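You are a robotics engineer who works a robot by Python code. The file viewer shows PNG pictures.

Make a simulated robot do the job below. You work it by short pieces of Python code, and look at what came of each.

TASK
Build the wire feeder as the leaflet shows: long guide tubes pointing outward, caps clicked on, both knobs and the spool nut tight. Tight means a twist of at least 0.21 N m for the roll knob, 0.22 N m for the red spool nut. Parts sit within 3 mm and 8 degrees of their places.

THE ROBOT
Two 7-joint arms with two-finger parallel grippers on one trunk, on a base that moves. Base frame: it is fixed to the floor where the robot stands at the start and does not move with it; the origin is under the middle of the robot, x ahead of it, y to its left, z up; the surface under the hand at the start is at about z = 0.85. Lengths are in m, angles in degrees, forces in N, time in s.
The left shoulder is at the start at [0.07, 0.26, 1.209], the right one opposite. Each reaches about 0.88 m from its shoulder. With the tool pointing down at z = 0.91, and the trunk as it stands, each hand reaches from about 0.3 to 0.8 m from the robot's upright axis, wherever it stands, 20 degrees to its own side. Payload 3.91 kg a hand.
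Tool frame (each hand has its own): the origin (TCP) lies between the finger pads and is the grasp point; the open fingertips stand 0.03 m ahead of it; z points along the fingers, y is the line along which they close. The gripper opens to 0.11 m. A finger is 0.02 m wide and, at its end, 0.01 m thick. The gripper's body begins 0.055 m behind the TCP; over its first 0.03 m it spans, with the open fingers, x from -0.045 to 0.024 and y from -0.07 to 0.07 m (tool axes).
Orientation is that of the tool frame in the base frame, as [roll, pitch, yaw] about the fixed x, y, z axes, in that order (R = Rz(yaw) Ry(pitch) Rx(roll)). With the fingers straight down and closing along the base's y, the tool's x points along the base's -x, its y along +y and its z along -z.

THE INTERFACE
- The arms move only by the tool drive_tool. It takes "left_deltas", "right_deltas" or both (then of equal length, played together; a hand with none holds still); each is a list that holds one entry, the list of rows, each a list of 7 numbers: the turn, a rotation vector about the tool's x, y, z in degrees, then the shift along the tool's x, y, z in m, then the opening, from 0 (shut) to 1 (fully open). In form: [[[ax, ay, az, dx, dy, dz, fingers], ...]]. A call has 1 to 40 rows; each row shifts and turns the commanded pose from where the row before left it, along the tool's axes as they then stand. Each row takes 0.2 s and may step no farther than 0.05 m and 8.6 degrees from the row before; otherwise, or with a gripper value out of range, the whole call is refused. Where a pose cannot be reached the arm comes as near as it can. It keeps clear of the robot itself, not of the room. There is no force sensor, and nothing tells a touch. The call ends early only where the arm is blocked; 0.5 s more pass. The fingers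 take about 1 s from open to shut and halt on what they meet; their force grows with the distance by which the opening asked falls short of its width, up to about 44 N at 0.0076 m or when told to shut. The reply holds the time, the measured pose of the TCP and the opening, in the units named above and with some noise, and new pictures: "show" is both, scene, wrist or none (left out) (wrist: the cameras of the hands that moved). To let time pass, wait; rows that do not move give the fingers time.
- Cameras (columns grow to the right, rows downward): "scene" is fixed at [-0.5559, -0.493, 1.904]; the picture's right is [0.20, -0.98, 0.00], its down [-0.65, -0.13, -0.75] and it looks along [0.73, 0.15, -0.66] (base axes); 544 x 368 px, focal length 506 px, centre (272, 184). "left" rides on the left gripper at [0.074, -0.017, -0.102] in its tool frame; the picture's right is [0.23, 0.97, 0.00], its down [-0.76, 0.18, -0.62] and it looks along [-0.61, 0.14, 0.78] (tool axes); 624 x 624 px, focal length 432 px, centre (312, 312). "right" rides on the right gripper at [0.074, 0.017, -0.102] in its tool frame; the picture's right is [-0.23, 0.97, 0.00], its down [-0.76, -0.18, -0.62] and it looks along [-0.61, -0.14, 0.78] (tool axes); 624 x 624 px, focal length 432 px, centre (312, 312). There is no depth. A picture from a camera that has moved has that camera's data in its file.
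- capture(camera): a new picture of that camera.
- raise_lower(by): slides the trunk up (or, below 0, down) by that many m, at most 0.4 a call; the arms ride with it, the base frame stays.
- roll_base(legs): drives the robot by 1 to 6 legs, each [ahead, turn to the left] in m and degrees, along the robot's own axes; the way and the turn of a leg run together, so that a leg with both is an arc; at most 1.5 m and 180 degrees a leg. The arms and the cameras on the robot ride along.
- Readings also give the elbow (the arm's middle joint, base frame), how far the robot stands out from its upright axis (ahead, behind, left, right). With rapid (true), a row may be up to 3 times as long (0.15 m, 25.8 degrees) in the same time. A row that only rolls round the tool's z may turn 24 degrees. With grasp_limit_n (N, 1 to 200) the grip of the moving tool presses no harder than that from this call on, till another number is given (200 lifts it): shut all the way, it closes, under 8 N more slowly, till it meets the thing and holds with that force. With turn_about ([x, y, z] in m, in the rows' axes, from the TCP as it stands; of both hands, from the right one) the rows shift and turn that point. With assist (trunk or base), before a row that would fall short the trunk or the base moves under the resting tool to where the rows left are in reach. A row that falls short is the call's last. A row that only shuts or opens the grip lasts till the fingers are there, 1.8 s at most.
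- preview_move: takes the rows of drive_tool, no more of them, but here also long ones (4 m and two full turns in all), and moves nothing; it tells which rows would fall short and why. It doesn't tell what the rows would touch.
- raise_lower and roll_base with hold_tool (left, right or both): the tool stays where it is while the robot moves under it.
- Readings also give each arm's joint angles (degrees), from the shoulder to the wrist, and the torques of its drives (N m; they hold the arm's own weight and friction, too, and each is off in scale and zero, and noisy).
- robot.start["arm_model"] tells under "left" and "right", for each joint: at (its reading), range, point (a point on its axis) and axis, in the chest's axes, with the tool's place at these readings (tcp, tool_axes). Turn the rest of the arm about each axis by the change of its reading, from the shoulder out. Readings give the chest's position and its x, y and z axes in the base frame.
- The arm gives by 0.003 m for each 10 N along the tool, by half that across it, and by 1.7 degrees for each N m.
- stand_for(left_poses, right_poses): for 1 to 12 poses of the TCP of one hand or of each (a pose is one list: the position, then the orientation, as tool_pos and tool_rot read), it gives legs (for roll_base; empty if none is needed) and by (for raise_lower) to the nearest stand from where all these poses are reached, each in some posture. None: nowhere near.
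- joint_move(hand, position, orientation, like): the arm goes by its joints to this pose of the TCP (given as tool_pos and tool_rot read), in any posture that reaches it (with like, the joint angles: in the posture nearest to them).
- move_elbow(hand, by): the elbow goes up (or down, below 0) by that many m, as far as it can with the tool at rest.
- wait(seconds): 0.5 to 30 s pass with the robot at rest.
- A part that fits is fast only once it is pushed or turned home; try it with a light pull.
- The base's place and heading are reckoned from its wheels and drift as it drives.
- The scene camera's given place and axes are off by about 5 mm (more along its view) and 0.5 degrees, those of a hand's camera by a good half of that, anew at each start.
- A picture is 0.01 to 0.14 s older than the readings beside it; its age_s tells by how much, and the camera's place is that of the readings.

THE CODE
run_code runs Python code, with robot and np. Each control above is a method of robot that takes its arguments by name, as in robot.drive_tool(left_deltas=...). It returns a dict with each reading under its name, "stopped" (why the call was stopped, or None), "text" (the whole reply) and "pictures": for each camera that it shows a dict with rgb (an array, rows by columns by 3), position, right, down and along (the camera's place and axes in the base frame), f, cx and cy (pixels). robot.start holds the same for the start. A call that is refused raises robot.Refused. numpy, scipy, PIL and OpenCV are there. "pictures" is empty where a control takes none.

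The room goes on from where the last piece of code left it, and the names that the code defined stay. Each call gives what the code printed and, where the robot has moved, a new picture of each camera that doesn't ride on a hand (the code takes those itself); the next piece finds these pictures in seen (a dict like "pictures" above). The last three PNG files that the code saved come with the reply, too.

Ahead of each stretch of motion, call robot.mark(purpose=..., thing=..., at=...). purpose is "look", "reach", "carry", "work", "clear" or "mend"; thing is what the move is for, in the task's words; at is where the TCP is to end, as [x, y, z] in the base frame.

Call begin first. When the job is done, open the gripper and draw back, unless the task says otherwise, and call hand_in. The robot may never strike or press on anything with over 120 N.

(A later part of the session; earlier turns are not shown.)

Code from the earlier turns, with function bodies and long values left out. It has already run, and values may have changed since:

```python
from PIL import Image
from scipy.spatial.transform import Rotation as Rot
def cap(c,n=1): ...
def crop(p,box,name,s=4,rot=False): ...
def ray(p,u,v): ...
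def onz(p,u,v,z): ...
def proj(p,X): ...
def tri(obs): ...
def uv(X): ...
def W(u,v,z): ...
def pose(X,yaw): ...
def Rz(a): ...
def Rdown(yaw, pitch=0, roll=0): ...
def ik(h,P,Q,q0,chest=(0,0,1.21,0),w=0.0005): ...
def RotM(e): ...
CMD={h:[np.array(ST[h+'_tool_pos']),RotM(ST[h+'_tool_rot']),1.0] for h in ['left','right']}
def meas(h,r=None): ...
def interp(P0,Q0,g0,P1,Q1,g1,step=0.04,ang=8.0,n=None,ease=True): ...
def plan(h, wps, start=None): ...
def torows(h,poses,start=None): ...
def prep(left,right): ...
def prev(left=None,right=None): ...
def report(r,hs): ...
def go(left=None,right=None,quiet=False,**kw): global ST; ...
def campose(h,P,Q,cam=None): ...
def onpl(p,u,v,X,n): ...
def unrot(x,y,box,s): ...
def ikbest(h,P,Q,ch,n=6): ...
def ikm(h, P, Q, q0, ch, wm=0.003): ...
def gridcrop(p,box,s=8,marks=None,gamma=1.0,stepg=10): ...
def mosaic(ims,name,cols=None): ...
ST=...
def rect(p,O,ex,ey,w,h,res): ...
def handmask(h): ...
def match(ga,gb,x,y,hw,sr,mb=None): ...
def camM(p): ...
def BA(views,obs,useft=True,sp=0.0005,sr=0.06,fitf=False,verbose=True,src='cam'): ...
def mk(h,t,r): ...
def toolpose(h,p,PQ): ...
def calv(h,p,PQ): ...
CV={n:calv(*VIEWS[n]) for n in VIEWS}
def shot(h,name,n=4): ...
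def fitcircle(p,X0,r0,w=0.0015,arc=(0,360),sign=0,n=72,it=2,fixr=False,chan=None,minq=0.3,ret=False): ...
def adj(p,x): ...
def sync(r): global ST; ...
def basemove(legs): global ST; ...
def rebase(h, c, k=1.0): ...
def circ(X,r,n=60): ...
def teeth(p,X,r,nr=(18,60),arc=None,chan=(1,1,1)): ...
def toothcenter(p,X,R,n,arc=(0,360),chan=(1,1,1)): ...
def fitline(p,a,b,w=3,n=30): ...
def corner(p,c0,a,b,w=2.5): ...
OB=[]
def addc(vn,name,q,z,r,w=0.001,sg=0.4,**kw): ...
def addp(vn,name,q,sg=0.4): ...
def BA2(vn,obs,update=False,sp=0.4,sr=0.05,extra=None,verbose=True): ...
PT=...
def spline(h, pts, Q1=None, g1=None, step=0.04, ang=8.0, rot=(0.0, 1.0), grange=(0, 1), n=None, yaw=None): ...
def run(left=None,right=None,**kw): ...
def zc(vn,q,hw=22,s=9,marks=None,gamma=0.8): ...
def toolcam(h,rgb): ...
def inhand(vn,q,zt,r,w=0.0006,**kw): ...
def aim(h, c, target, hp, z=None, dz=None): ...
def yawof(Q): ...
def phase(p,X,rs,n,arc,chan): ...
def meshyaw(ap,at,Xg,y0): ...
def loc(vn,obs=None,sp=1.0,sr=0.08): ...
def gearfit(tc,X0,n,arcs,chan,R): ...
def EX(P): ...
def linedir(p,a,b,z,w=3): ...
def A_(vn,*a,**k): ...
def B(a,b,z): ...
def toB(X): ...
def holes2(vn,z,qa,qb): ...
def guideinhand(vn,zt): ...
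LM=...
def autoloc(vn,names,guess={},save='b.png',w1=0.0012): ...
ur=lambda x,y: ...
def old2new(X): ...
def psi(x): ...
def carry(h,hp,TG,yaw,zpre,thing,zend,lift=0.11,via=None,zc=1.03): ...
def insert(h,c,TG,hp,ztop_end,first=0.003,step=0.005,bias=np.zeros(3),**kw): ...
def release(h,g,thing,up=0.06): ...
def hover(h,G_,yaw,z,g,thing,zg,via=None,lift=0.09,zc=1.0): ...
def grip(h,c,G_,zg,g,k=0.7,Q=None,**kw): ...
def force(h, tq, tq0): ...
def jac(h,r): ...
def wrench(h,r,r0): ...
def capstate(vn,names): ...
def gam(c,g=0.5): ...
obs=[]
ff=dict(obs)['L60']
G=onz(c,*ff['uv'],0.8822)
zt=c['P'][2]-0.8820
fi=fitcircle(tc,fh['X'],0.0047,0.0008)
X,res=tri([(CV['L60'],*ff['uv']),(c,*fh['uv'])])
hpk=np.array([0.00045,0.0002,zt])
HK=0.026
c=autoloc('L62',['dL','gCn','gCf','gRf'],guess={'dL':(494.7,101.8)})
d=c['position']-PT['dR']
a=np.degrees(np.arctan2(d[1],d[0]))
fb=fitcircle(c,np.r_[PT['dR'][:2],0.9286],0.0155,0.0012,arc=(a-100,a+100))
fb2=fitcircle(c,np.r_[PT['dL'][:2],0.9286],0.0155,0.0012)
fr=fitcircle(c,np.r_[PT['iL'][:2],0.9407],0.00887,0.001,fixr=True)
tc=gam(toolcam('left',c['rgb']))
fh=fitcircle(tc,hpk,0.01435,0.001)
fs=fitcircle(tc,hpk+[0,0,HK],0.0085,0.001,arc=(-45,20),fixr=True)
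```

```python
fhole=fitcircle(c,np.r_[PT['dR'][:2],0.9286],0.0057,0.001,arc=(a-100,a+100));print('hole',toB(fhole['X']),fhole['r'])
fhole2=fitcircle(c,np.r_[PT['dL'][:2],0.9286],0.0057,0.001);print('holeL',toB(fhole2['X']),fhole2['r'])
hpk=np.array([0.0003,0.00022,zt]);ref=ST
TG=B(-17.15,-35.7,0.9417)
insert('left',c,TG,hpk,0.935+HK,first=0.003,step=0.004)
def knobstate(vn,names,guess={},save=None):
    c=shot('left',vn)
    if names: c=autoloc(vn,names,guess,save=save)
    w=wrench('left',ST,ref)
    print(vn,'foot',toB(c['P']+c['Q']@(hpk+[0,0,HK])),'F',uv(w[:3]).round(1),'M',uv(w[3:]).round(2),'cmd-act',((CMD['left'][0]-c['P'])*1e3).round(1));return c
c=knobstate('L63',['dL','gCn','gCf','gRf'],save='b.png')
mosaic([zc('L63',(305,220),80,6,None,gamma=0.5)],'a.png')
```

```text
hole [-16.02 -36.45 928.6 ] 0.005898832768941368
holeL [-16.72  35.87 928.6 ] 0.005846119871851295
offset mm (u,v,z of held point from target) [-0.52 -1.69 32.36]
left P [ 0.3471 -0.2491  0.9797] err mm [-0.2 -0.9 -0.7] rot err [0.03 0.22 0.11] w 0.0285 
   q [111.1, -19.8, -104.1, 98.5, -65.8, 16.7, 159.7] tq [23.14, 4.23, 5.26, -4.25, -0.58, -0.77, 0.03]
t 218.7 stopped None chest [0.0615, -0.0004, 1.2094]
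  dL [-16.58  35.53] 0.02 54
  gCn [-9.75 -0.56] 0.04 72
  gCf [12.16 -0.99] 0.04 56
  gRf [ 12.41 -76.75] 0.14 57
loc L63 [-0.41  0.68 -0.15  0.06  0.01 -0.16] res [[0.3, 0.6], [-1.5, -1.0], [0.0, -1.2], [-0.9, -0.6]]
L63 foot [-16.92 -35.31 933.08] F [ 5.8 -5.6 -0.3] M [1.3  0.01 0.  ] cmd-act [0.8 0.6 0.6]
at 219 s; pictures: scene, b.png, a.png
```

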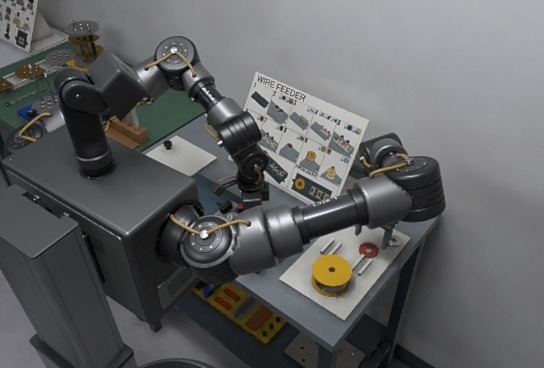

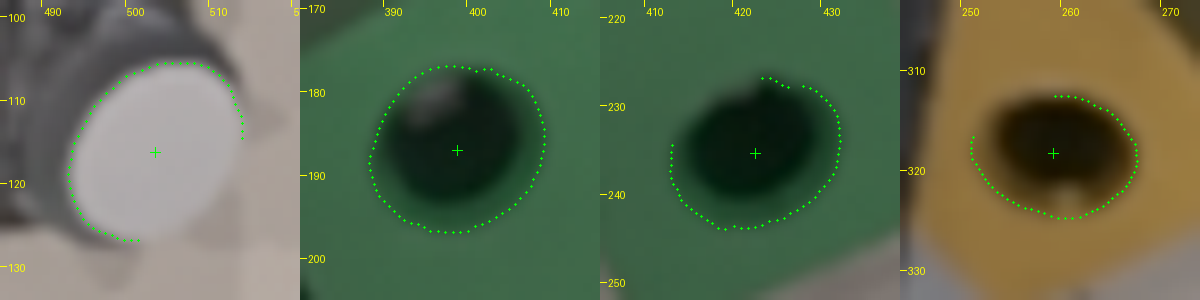

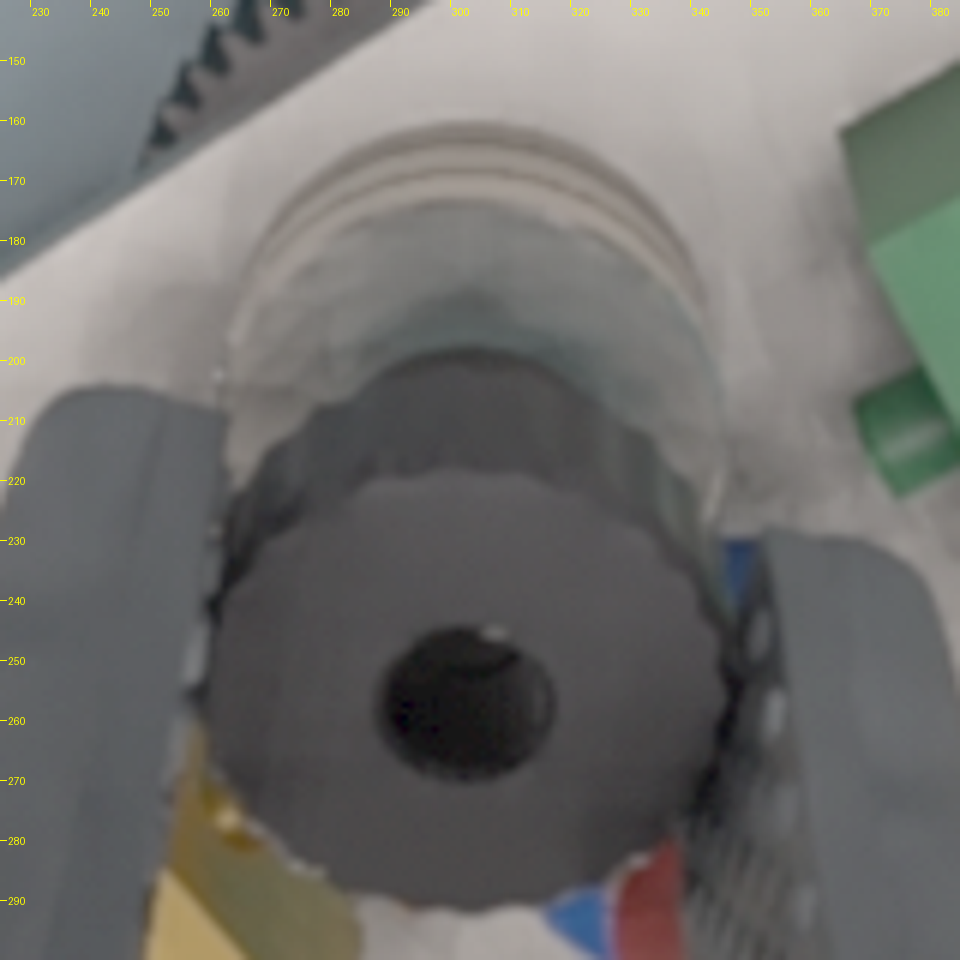

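```python
P=CMD['left'][0]+W(-0.0004,0.0004,0)-W(0,0,0)-[0,0,0.003]
go([dict(P=P,n=2)])
c=knobstate('L64',['dL','gCn','gCf','gRf'])
for vn in ['L63','L64']: print(vn,[(o[1],np.round(o[2:4],2)) for o in OB if o[0]==vn])
mosaic([zc('L64',(305,220),80,6,None,gamma=0.5)],'a.png')
```

```text
left P [ 0.3471 -0.249   0.9796] err mm [-0.  -1.4  2.2] rot err [-0.06  0.19  0.11] w 0.0285 
   q [111.0, -19.7, -104.2, 98.5, -65.8, 16.5, 159.6] tq [18.61, 3.44, 3.04, -1.99, -0.74, -0.41, 0.01]
t 219.4 stopped None chest [0.0596, 0.0011, 1.2105]
  dL [-16.57  35.52] 0.02 54
  gCn [-9.73 -0.56] 0.03 72
  gCf [12.14 -0.98] 0.05 56
  gRf [ 12.34 -76.67] 0.06 50
loc L64 [-0.44  0.69 -0.06  0.05  0.01 -0.15] res [[0.3, 0.6], [-1.5, -1.0], [0.0, -1.2], [-0.9, -0.5]]
L64 foot [-16.94 -35.32 933.14] F [  2.8  -1.3 -10.5] M [ 0.56 -0.13 -0.01] cmd-act [ 0.7  1.  -2.5]
L63 [('dL', array([503.67, 116.34])), ('gCn', array([398.9, 187. ])), ('gCf', array([422.59, 235.38])), ('gRf', array([259.37, 318.33]))]
L64 [('dL', array([503.76, 116.53])), ('gCn', array([398.95, 187.11])), ('gCf', array([422.6 , 235.36])), ('gRf', array([259.4 , 318.04]))]
at 219 s; pictures: scene, a.png
```

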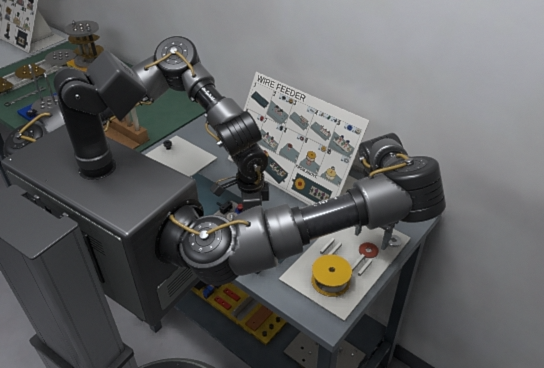

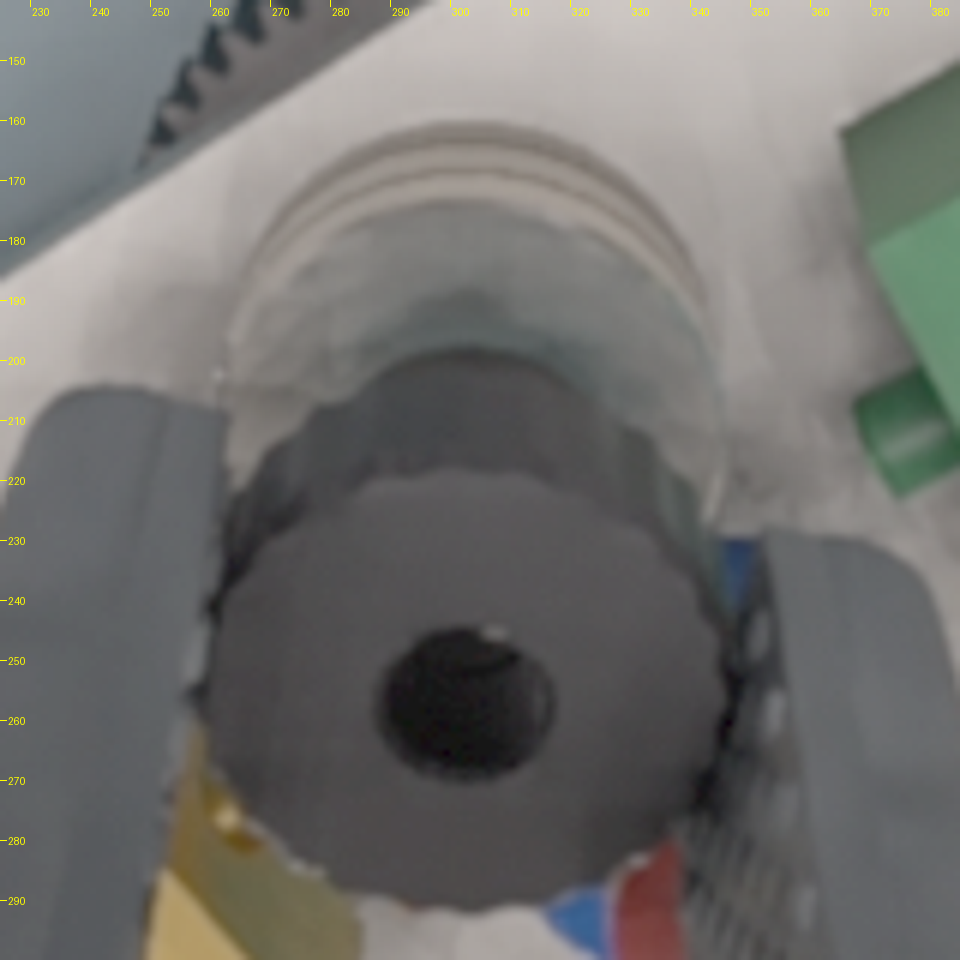

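```python
def twist(h,deg,step=18,dz=0,g=None,quiet=True,**kw):
    P,Q,g0=CMD[h];n=int(np.ceil(abs(deg)/step-1e-6));w=np.ones(n)
    if n>=4: n+=1;w=np.ones(n);w[0]=w[-1]=0.5
    s=np.cumsum(w)/w.sum()
    pl=[(P-[0,0,dz*t],Q@Rot.from_rotvec([0,0,np.radians(deg*t)]).as_matrix(),g0 if g is None else g) for t in s]
    return go(*((pl,None) if h=='left' else (None,pl)),quiet=quiet,**kw)
def rd(h,n=6):
    rs=[robot.capture(camera=h) for i in range(n)]
    return rs
r=robot.capture(camera='left');print(r.keys())
robot.mark(purpose='work',thing='the first black knob',at=(c['P']-[0,0,0.0045]).tolist())
twist('left',120,quiet=False)
c=knobstate('L65',[]);Image.fromarray(c['rgb']).resize((936,936),Image.BICUBIC).save('b.png')
for k in LM: print(k,proj(c,PT[k]).round(1))
mosaic([zc('L64',(305,220),80,5,None,gamma=0.5),zc('L65',(305,220),80,5,None,gamma=0.5)],'a.png')
```

```text
dict_keys(['stopped', 'text', 'taken', 'pictures'])
left P [ 0.3465 -0.2485  0.981 ] err mm [-0.6 -0.9  3.6] rot err [0.14 0.17 0.51] w 0.0285 
   q [117.6, -21.4, -110.9, 100.0, -54.6, 20.3, 43.8] tq [21.38, 5.1, 2.13, -3.59, -0.92, -1.01, 0.01]
t 221.4 stopped None chest [0.0594, 0.0, 1.2082]
L65 foot [-16.87 -35.19 934.34] F [ 8.5 -1.3 -8.8] M [ 0.34  0.29 -0.03] cmd-act [ 0.7  0.4 -3.7]
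dL [ 97.3 129.7]
dR [305.2 230.4]
iL [129.2  11. ]
iR [354.4 140.9]
hRn [306.7 198.7]
hRf [351.  120.9]
hLn [127.9 107.6]
hLf [154.2   4.6]
gCn [220.2 161.1]
gCf [245.9  98.6]
gLn [-33.   33.3]
gLf [-29.9 -56.2]
gRn [404.2 254. ]
gRf [440.4 207.9]
at 221 s; pictures: scene, b.png, a.png
```

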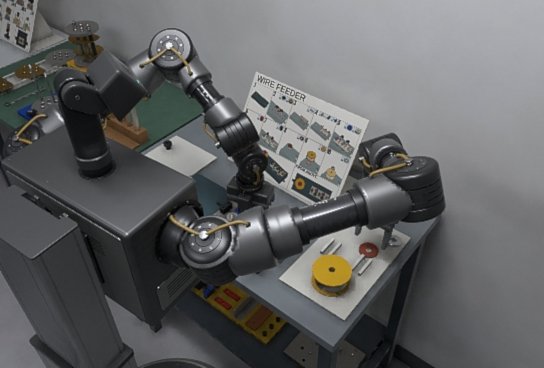

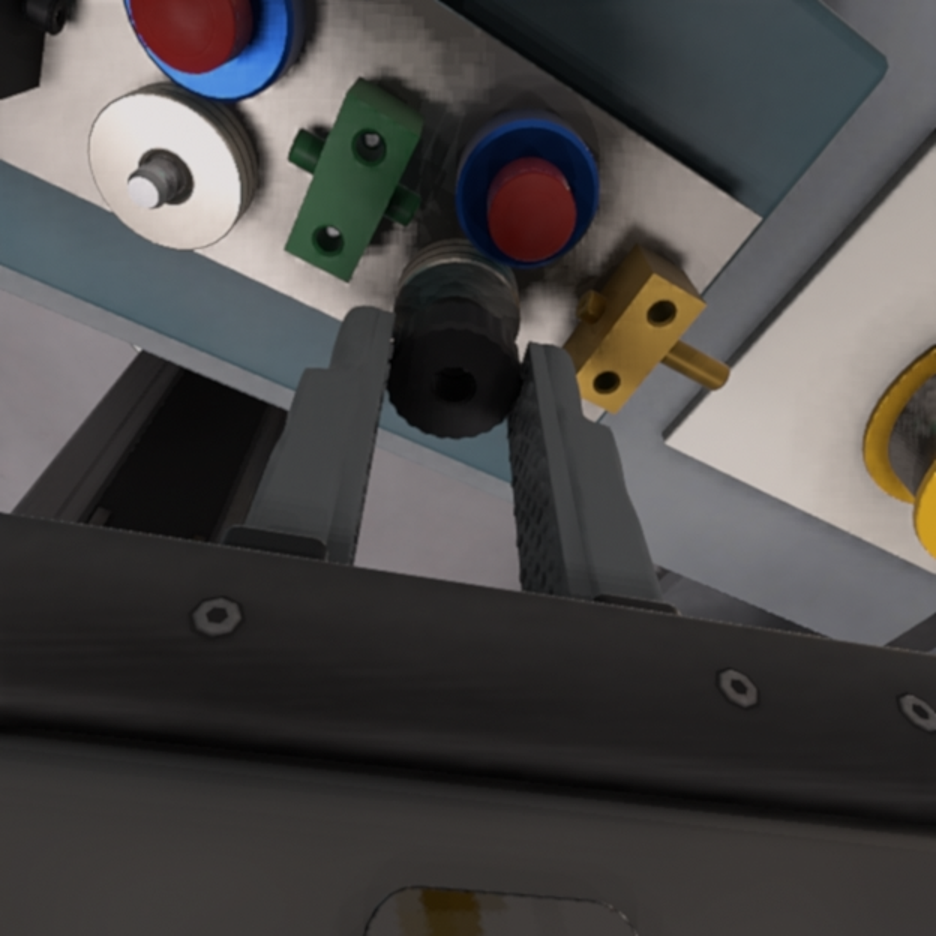

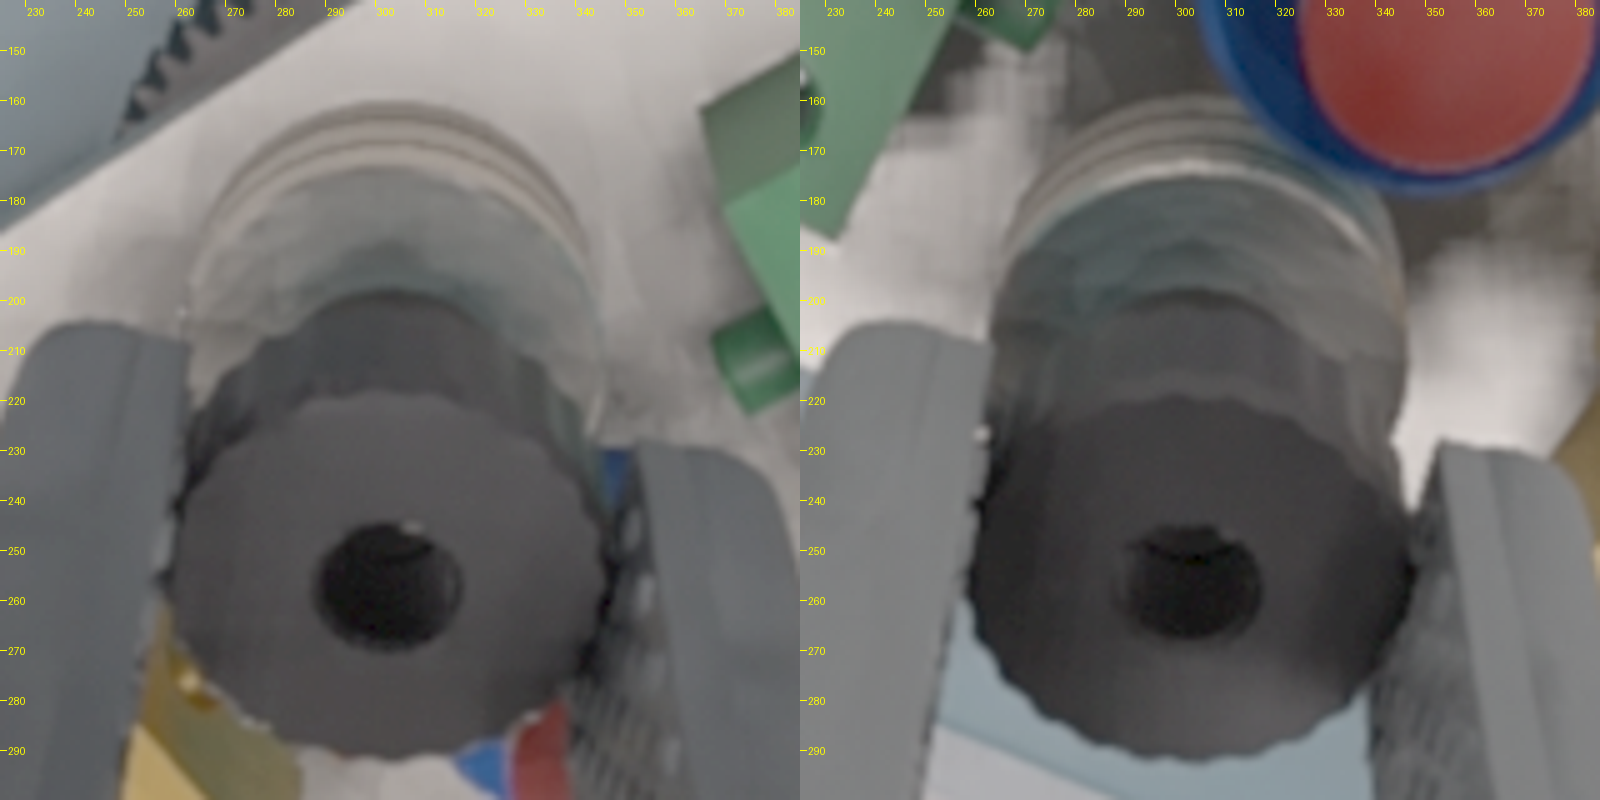

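```python
c=autoloc('L65',['dL','gCn','gCf','gRn','gRf'],guess={'dL':(95,128.5)})
print('foot',toB(c['P']+c['Q']@(hpk+[0,0,HK])))
def gap(vn,zr=0.9286,r=0.0158,X0=None):
    # height of the knob foot over the roll, from the roll's near rim, taking the roll as concentric with the knob
    c=CV[vn];tc=toolcam(c['h'],c['rgb'])
    z0=c['P'][2]-zr
    f=fitcircle(tc,[hpk[0],hpk[1],z0],r,0.0008,arc=(-80,60),fixr=True)
    o=tc['position'];d=f['X']-o;t=(hpk[0]-o[0])/d[0]
    return ((o+d*t)[2]-hpk[2]-HK)*1e3,f
for vn in ['L63','L64','L65']: print(vn,gap(vn)[0])
```

```text
dL [-16.76  36.57] 0.03 48
  gCn [-11.12   0.08] 0.03 71
  gCf [11.02 -0.45] 0.02 72
  gRn [-11.49 -76.92] 0.11 72
  gRf [ 10.67 -76.96] 0.09 72
loc L65 [-0.39 -0.11 -1.14  0.04 -0.02  0.2 ] res [[-0.0, 0.3], [0.8, 0.1], [-0.5, -0.7], [-0.1, -0.5], [0.1, -0.5]]
foot [-17.17 -35.43 933.2 ]
L63 4.6446205900576265
L64 4.654624473615556
L65 3.4790944522577716
at 221 s; pictures: b.png
```

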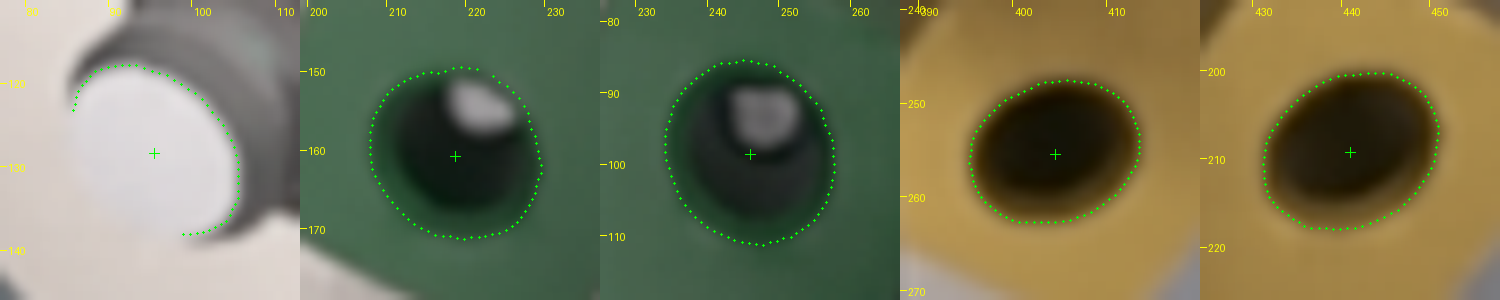

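```python
P,Q,g=CMD['left']
pl=[(P+W(-0.0007,0.0001,0)-W(0,0,0),Q@Rot.from_rotvec([0,0,np.radians(8)]).as_matrix(),0.0)]
for k in range(1,11): pl.append((pl[0][0],Q@Rot.from_rotvec([0,0,np.radians(8+min(k*19.5,190))]).as_matrix(),0.0))
run(pl)
c=knobstate('L66',[]);Image.fromarray(c['rgb']).resize((936,936),Image.BICUBIC).save('b.png')
print(gap('L66')[0],ST["left joints allow a turn about the tool's z of"])
for k in LM: print(k,proj(c,PT[k]).round(1))
mosaic([zc('L65',(305,220),80,5,None,gamma=0.5),zc('L66',(305,220),80,5,None,gamma=0.5)],'a.png')
```

```text
11 rows: every row is in reach
left P [ 0.3465 -0.2485  0.9787] err mm [-0.1 -1.3  1.3] rot err [-0.19 -0.12  0.71] w 0.0285 
   q [118.0, -21.4, -111.4, 100.3, -54.0, 19.9, -153.8] tq [19.35, 4.79, 3.81, -2.33, -0.18, -0.09, -0.06]
t 224.0 stopped None chest [0.0596, -0.0002, 1.2079]
L66 foot [-16.77 -35.29 932.29] F [ 4.4 -0.2 -7.3] M [-0.12  0.69 -0.08] cmd-act [-0.   1.3 -1.6]
3.8485192900892216 [0.0, -330.0]
dL [492.6 263.6]
dR [301.2 231.5]
iL [454.1 323.3]
iR [287.4 298.4]
hRn [301.5 198.3]
hRf [288.6 268.5]
hLn [470.8 228.2]
hLf [440.9 292.5]
gCn [390.7 251.5]
gCf [374.9 296.7]
gLn [572.7 281.8]
gLf [544.5 322.7]
gRn [188.7 217.8]
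gRf [188.2 268.1]
at 224 s; pictures: scene, b.png, a.png
```

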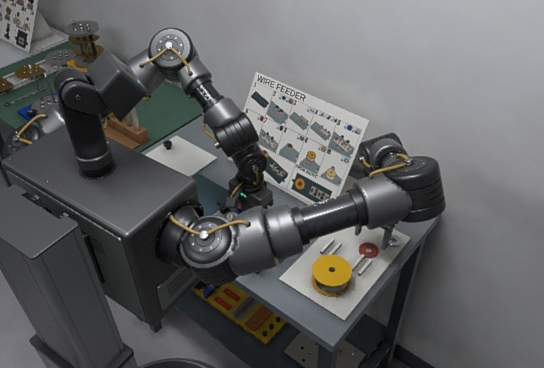

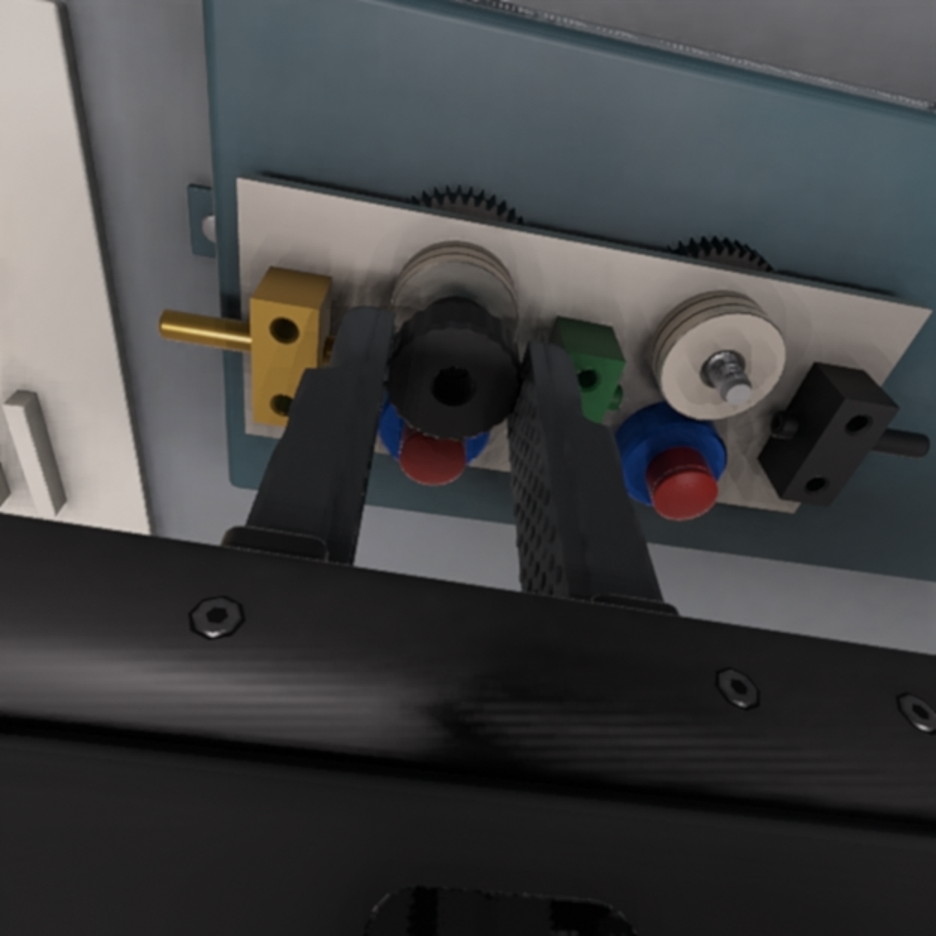

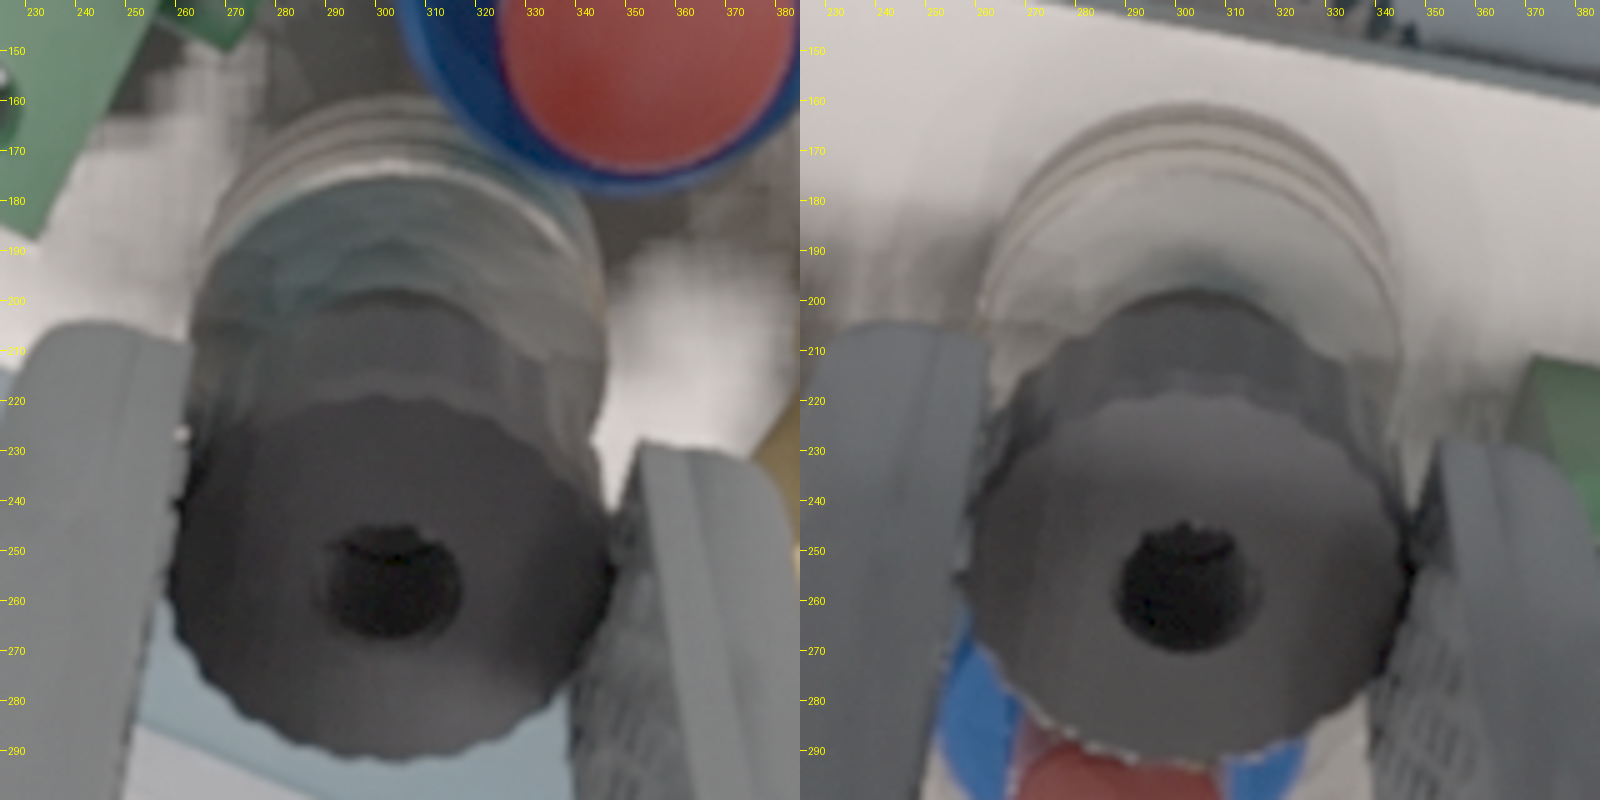

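```python
def rollrows(P,Q,g,deg,step,lead=0):
    n=int(np.ceil(abs(deg)/step-1e-6));w=np.ones(n)
    if n>=4:
        n=int(np.ceil(abs(deg)/step+1-1e-6));w=np.ones(n);w[0]=w[-1]=0.5
    s=np.cumsum(w)/w.sum()
    return [(P.copy(),Q@Rot.from_rotvec([0,0,np.radians(deg*t)]).as_matrix(),g) for t in s]
def H(h,pl): return (pl,None) if h=='left' else (None,pl)
def regrip(h,back,gopen,dP,**kw):
    # open, wind back, shut
    P,Q,g=CMD[h];P1=P+dP
    pl=[(P1,Q,gopen),(P1,Q,gopen)]+rollrows(P1,Q,gopen,-back,23.5)
    pl.append((P1,pl[-1][1],0.0))
    return pl
def stroke(P,Q,deg,dz,step=21):
    Q1=Q@Rot.from_rotvec([0,0,np.radians(8)]).as_matrix();P1=P-[0,0,dz]
    return [(P1,Q1,0.0)]+rollrows(P1,Q1,0.0,deg-8,step)[0:]
robot.mark(purpose='work',thing='the first black knob',at=(c['P']-[0,0,0.003]).tolist())
pl=regrip('left',305,0.36,W(-0.0003,0,0.0016)-W(0,0,0))
go(pl)
c=knobstate('L67',[]);ref2=ST
tc=gam(toolcam('left',c['rgb']));fh=fitcircle(tc,hpk,0.01435,0.001);print(fh['X']*1e3,fh['r']*2e3,fh['mad'])
mosaic([zc('L64',(305,220),80,5,None,gamma=0.5),zc('L67',(305,220),80,5,None,gamma=0.5)],'a.png')
```

```text
left P [ 0.3461 -0.2482  0.9784] err mm [-0.2 -1.1 -0.6] rot err [-0.02  0.3   0.31] w 0.0284 
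   q [107.1, -19.0, -100.3, 97.9, -71.8, 14.0, 145.2] tq [24.83, 3.93, 5.65, -2.42, -1.04, -0.43, 0.05]
t 228.2 stopped None chest [0.061, -0.001, 1.2101]
L67 foot [-17.14 -34.9  932.24] F [ 0.7 -1.6  3.9] M [ 1.09 -0.79  0.  ] cmd-act [-0.1  1.1 -0. ]
[-0.1058  0.1425 20.7813] 28.903987561456272 0.13934997521748357
at 228 s; pictures: scene, a.png
```

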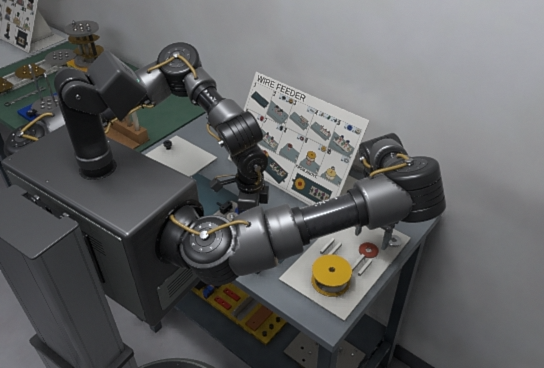

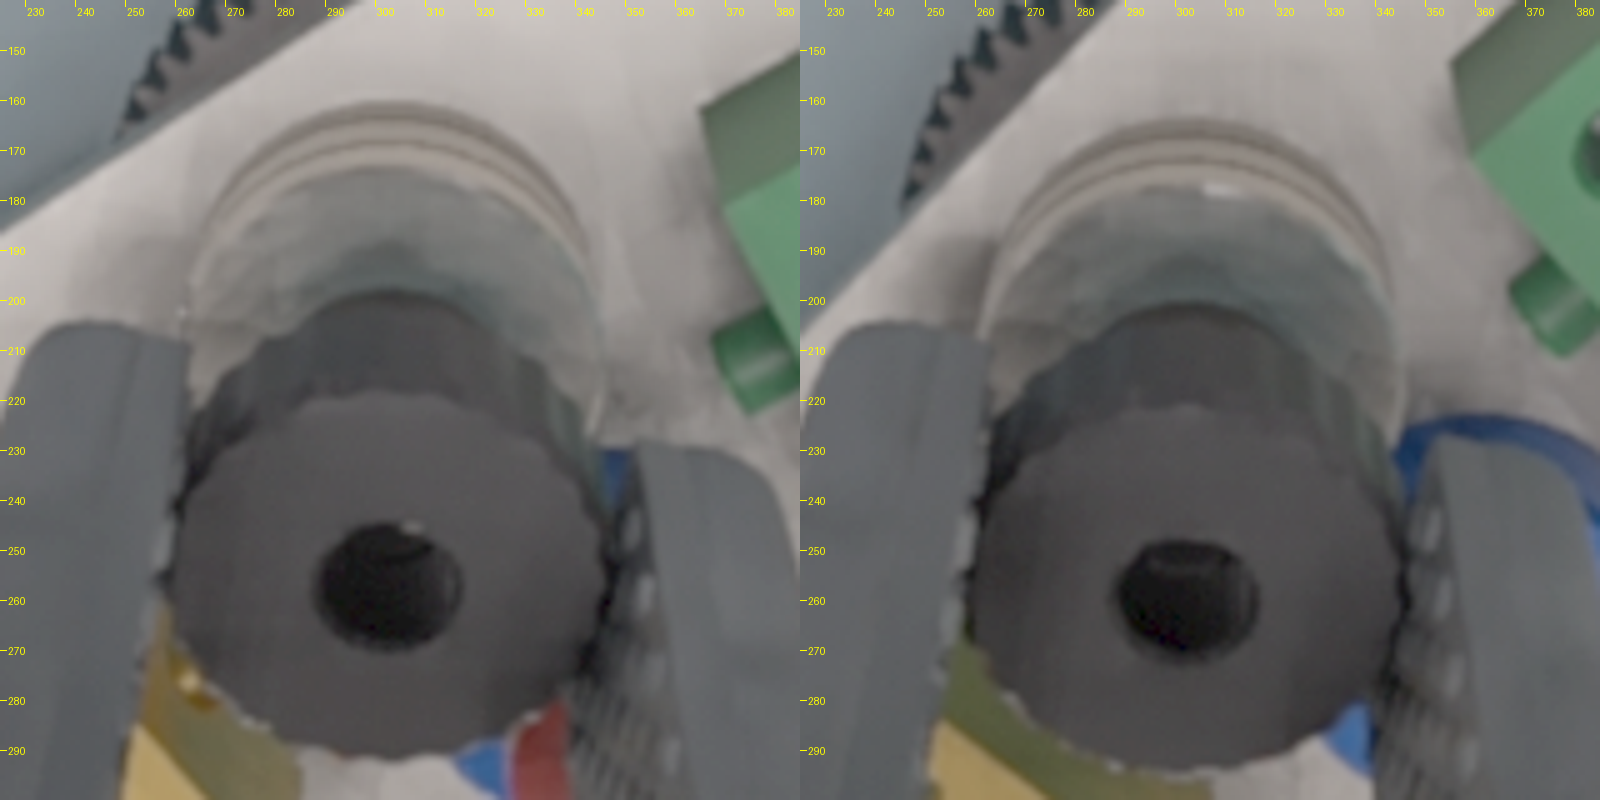

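```python
def gap(vn,ret=False):
    c=CV[vn];tc=toolcam(c['h'],c['rgb']);tg=gam(tc)
    z0=c['P'][2]-0.9286
    fh=fitcircle(tg,[0.0002,0.0002,zt],0.01435,0.0015,arc=(80,280),fixr=True)
    fs=fitcircle(tg,fh['X']+[0,0,HK],0.0085,0.001,arc=(-40,15),fixr=True)
    f=fitcircle(tc,[fs['X'][0],fs['X'][1],c['P'][2]-0.9146],0.01625,0.0018,arc=(-70,50),fixr=True)
    o=tc['position'];d=f['X']-o;t=(fs['X'][0]-o[0])/d[0]
    g_=((o+d*t)[2]-fs['X'][2]-0.014)*1e3
    return (round(g_,2),(fh['X']*1e3).round(2),(fs['X']*1e3).round(2)) if not ret else (fh,fs,f)
for vn in ['L63','L64','L65','L66','L67']: print(vn,gap(vn))
P,Q,g=CMD['left']
run(stroke(P,Q,305,0.0018))
c=knobstate('L68',[]);print(gap('L68'))
fs=gap('L68',True)
mosaic([zc('L66',(305,220),80,5,None,gamma=0.5),zc('L68',(305,220),80,5,[f_['E'] for f_ in fs],gamma=0.5)],'a.png')
```

```text
L63 (np.float64(2.3), array([ 0.77,  0.11, 20.78]), array([ 0.43,  0.28, 46.78]))
L64 (np.float64(2.4), array([ 0.78,  0.08, 20.78]), array([ 0.42,  0.16, 46.78]))
L65 (np.float64(3.47), array([ 0.61,  0.32, 20.78]), array([ 0.45,  0.05, 46.78]))
L66 (np.float64(1.7), array([ 0.04,  0.17, 20.78]), array([ 0.47,  0.32, 46.78]))
L67 (np.float64(1.52), array([-0.27,  0.25, 20.78]), array([-0.55,  0.24, 46.78]))
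17 rows: every row is in reach
left P [ 0.3458 -0.2483  0.9779] err mm [-0.5 -1.2  0.7] rot err [-0.09  0.05  0.21] w 0.0284 
   q [118.7, -21.8, -112.5, 100.6, -52.2, 20.2, -153.6] tq [22.02, 4.99, 3.73, -3.26, -0.58, -0.14, -0.03]
t 232.1 stopped None chest [0.0608, -0.001, 1.2106]
L68 foot [-16.76 -35.42 931.32] F [ 6.  -1.4 -3.4] M [ 0.5   0.65 -0.06] cmd-act [-0.4  1.6 -0.9]
(np.float64(0.82), array([-0.28,  0.19, 20.78]), array([-0.53,  0.23, 46.78]))
at 232 s; pictures: scene, a.png
```

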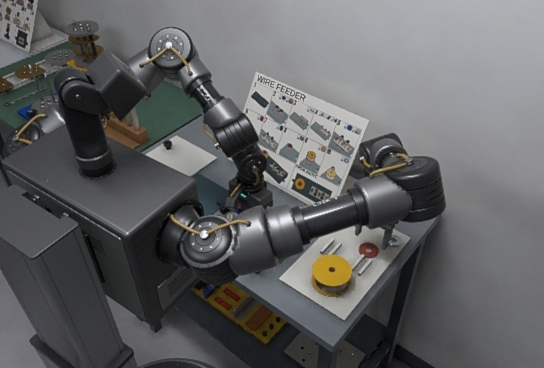

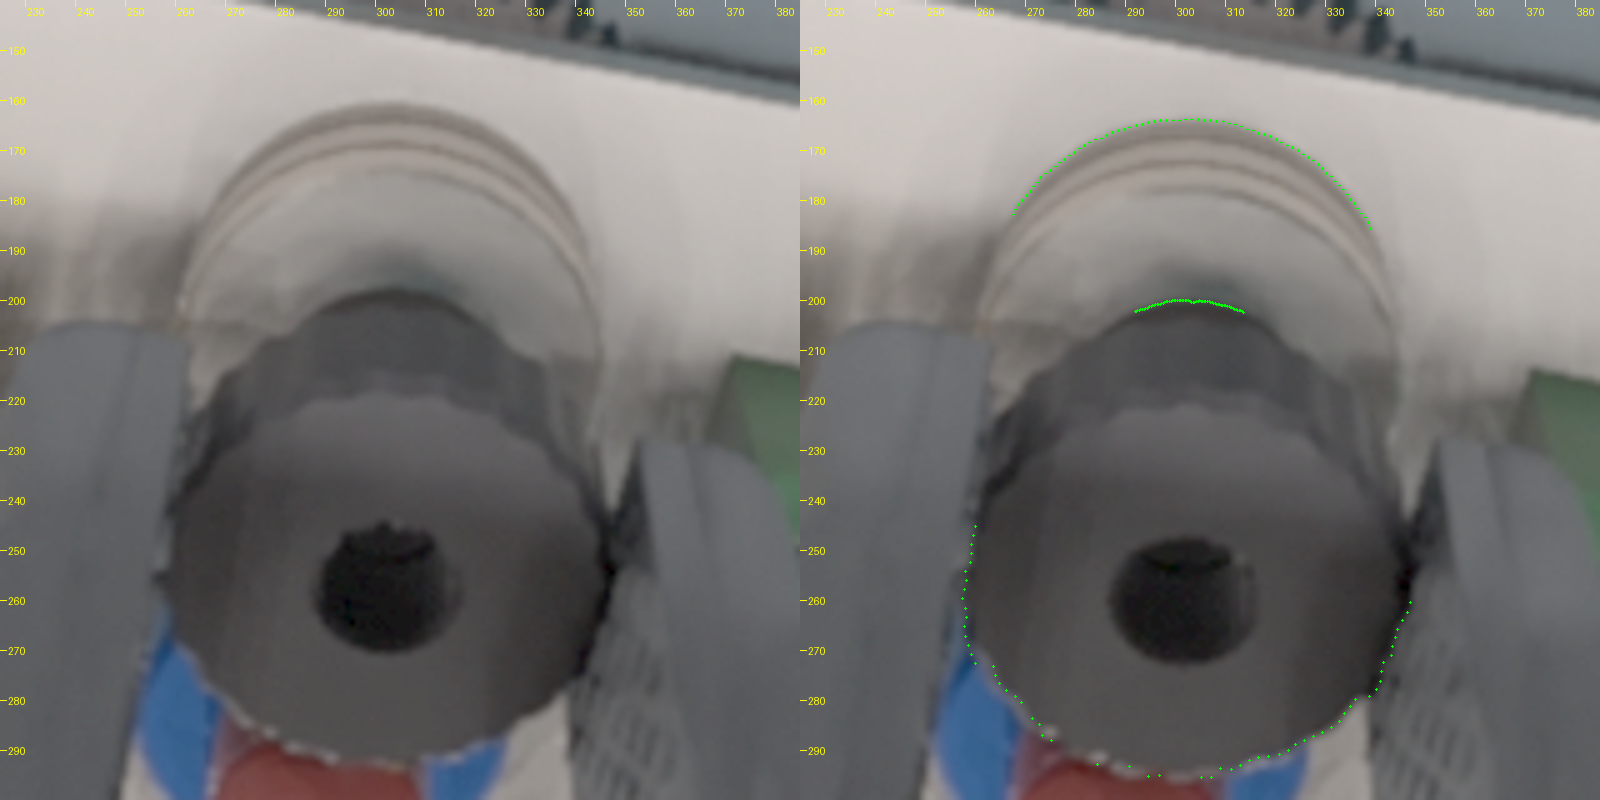

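```python
pl=regrip('left',305,0.36,W(-0.0002,0,0.0007)-W(0,0,0))
pl+=stroke(pl[-1][0],pl[-1][1],305,0.0016)
run(pl,grasp_limit_n=32)
c=knobstate('L69',[]);print(gap('L69'))
fs=gap('L69',True)
mosaic([zc('L68',(305,220),80,5,None,gamma=0.5),zc('L69',(305,220),80,5,[f_['E'] for f_ in fs],gamma=0.5)],'a.png')
```

```text
34 rows: every row is in reach
left P [ 0.3461 -0.2476  0.9763] err mm [-0.  -0.6 -0. ] rot err [0.05 0.09 0.01] w 0.0287 
   q [117.3, -21.6, -111.3, 100.2, -54.4, 19.6, -154.5] tq [21.77, 5.67, 4.46, -3.76, -0.62, -0.14, 0.01]
t 241.1 stopped None chest [0.061, -0.0009, 1.2105]
L69 foot [-17.62 -34.9  929.98] F [ 6.4 -1.7 -1.4] M [ 0.54  0.77 -0.01] cmd-act [-0.1  1.  -0.4]
(np.float64(-0.23), array([-0.66,  0.39, 20.78]), array([-0.84,  0.28, 46.78]))
at 241 s; pictures: scene, a.png
```

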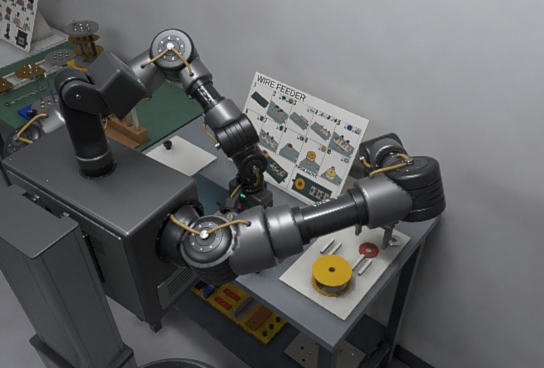

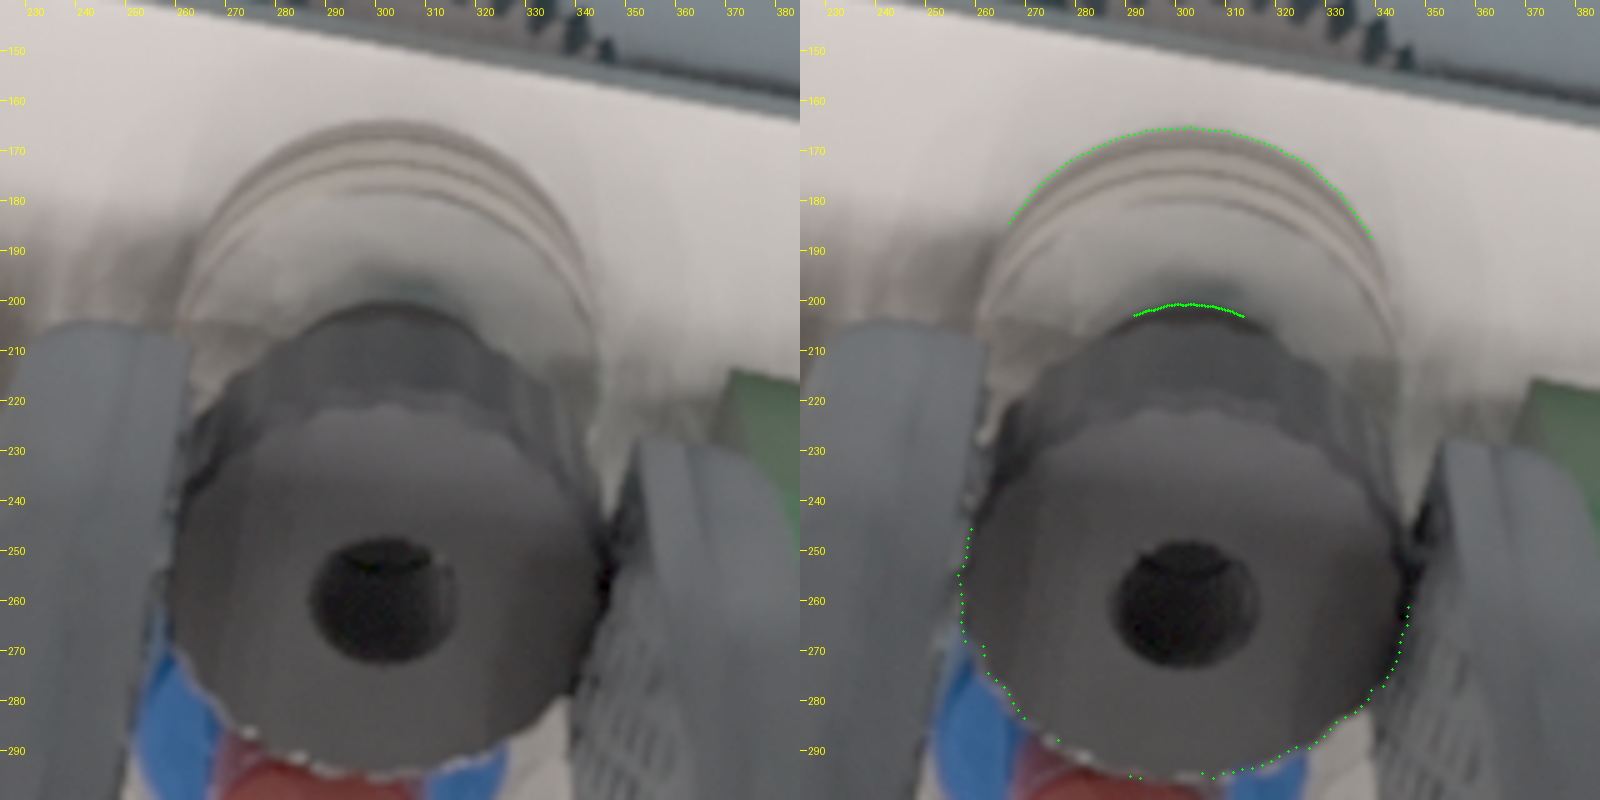

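```python
def tq7(h): return ST[h+'_joint torques'][6]
def yawerr(h):
    Qm=meas(h)[1];return round(np.degrees(Rot.from_matrix(CMD[h][1].T@Qm).as_rotvec()[2]),2)
pl=regrip('left',305,0.36,W(-0.0003,0.0001,0.0005)-W(0,0,0))
pl+=stroke(pl[-1][0],pl[-1][1],155,0.0012)
run(pl)
print('tq7',tq7('left'),'lag',yawerr('left'))
c=knobstate('L70',[])
if abs(tq7('left'))<0.16:
    P,Q,g=CMD['left'];go(rollrows(P,Q,0.0,150,21));print('tq7',tq7('left'),'lag',yawerr('left'))
    c=knobstate('L71',[]);print(gap('L71'))
    mosaic([zc(v,(305,220),80,4,None,gamma=0.5) for v in ['L69','L70','L71']],'a.png')
```

```text
26 rows: every row is in reach
left P [ 0.3468 -0.2487  0.9766] err mm [ 0.9 -1.9  1. ] rot err [0.09 0.05 0.21] w 0.0286 
   q [117.1, -21.6, -111.2, 100.0, -54.7, 19.7, -4.6] tq [21.84, 4.55, 4.29, -2.33, -0.65, 0.31, -0.03]
t 248.0 stopped None chest [0.0609, -0.0014, 1.2103]
tq7 -0.03 lag -0.21
L70 foot [-16.32 -35.96 929.6 ] F [ 3.  -0.2 -1.9] M [ 0.58  0.46 -0.06] cmd-act [-0.8  2.1 -0.8]
left P [ 0.3453 -0.2477  0.9764] err mm [-0.6 -0.9  0.8] rot err [-0.07  0.27  0.11] w 0.0286 
   q [117.7, -21.6, -111.9, 100.4, -53.3, 19.8, -154.1] tq [23.33, 5.41, 4.62, -3.73, -0.5, -0.2, 0.04]
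t 250.2 stopped None chest [0.0607, -0.001, 1.21]
tq7 0.04 lag -0.11
L71 foot [-18.33 -35.04 929.43] F [ 5.6 -2.   0.3] M [0.57 0.54 0.  ] cmd-act [ 0.3  0.9 -0.6]
(np.float64(-1.24), array([-0.88,  0.27, 20.78]), array([-1.17,  0.31, 46.78]))
at 250 s; pictures: scene, a.png
```

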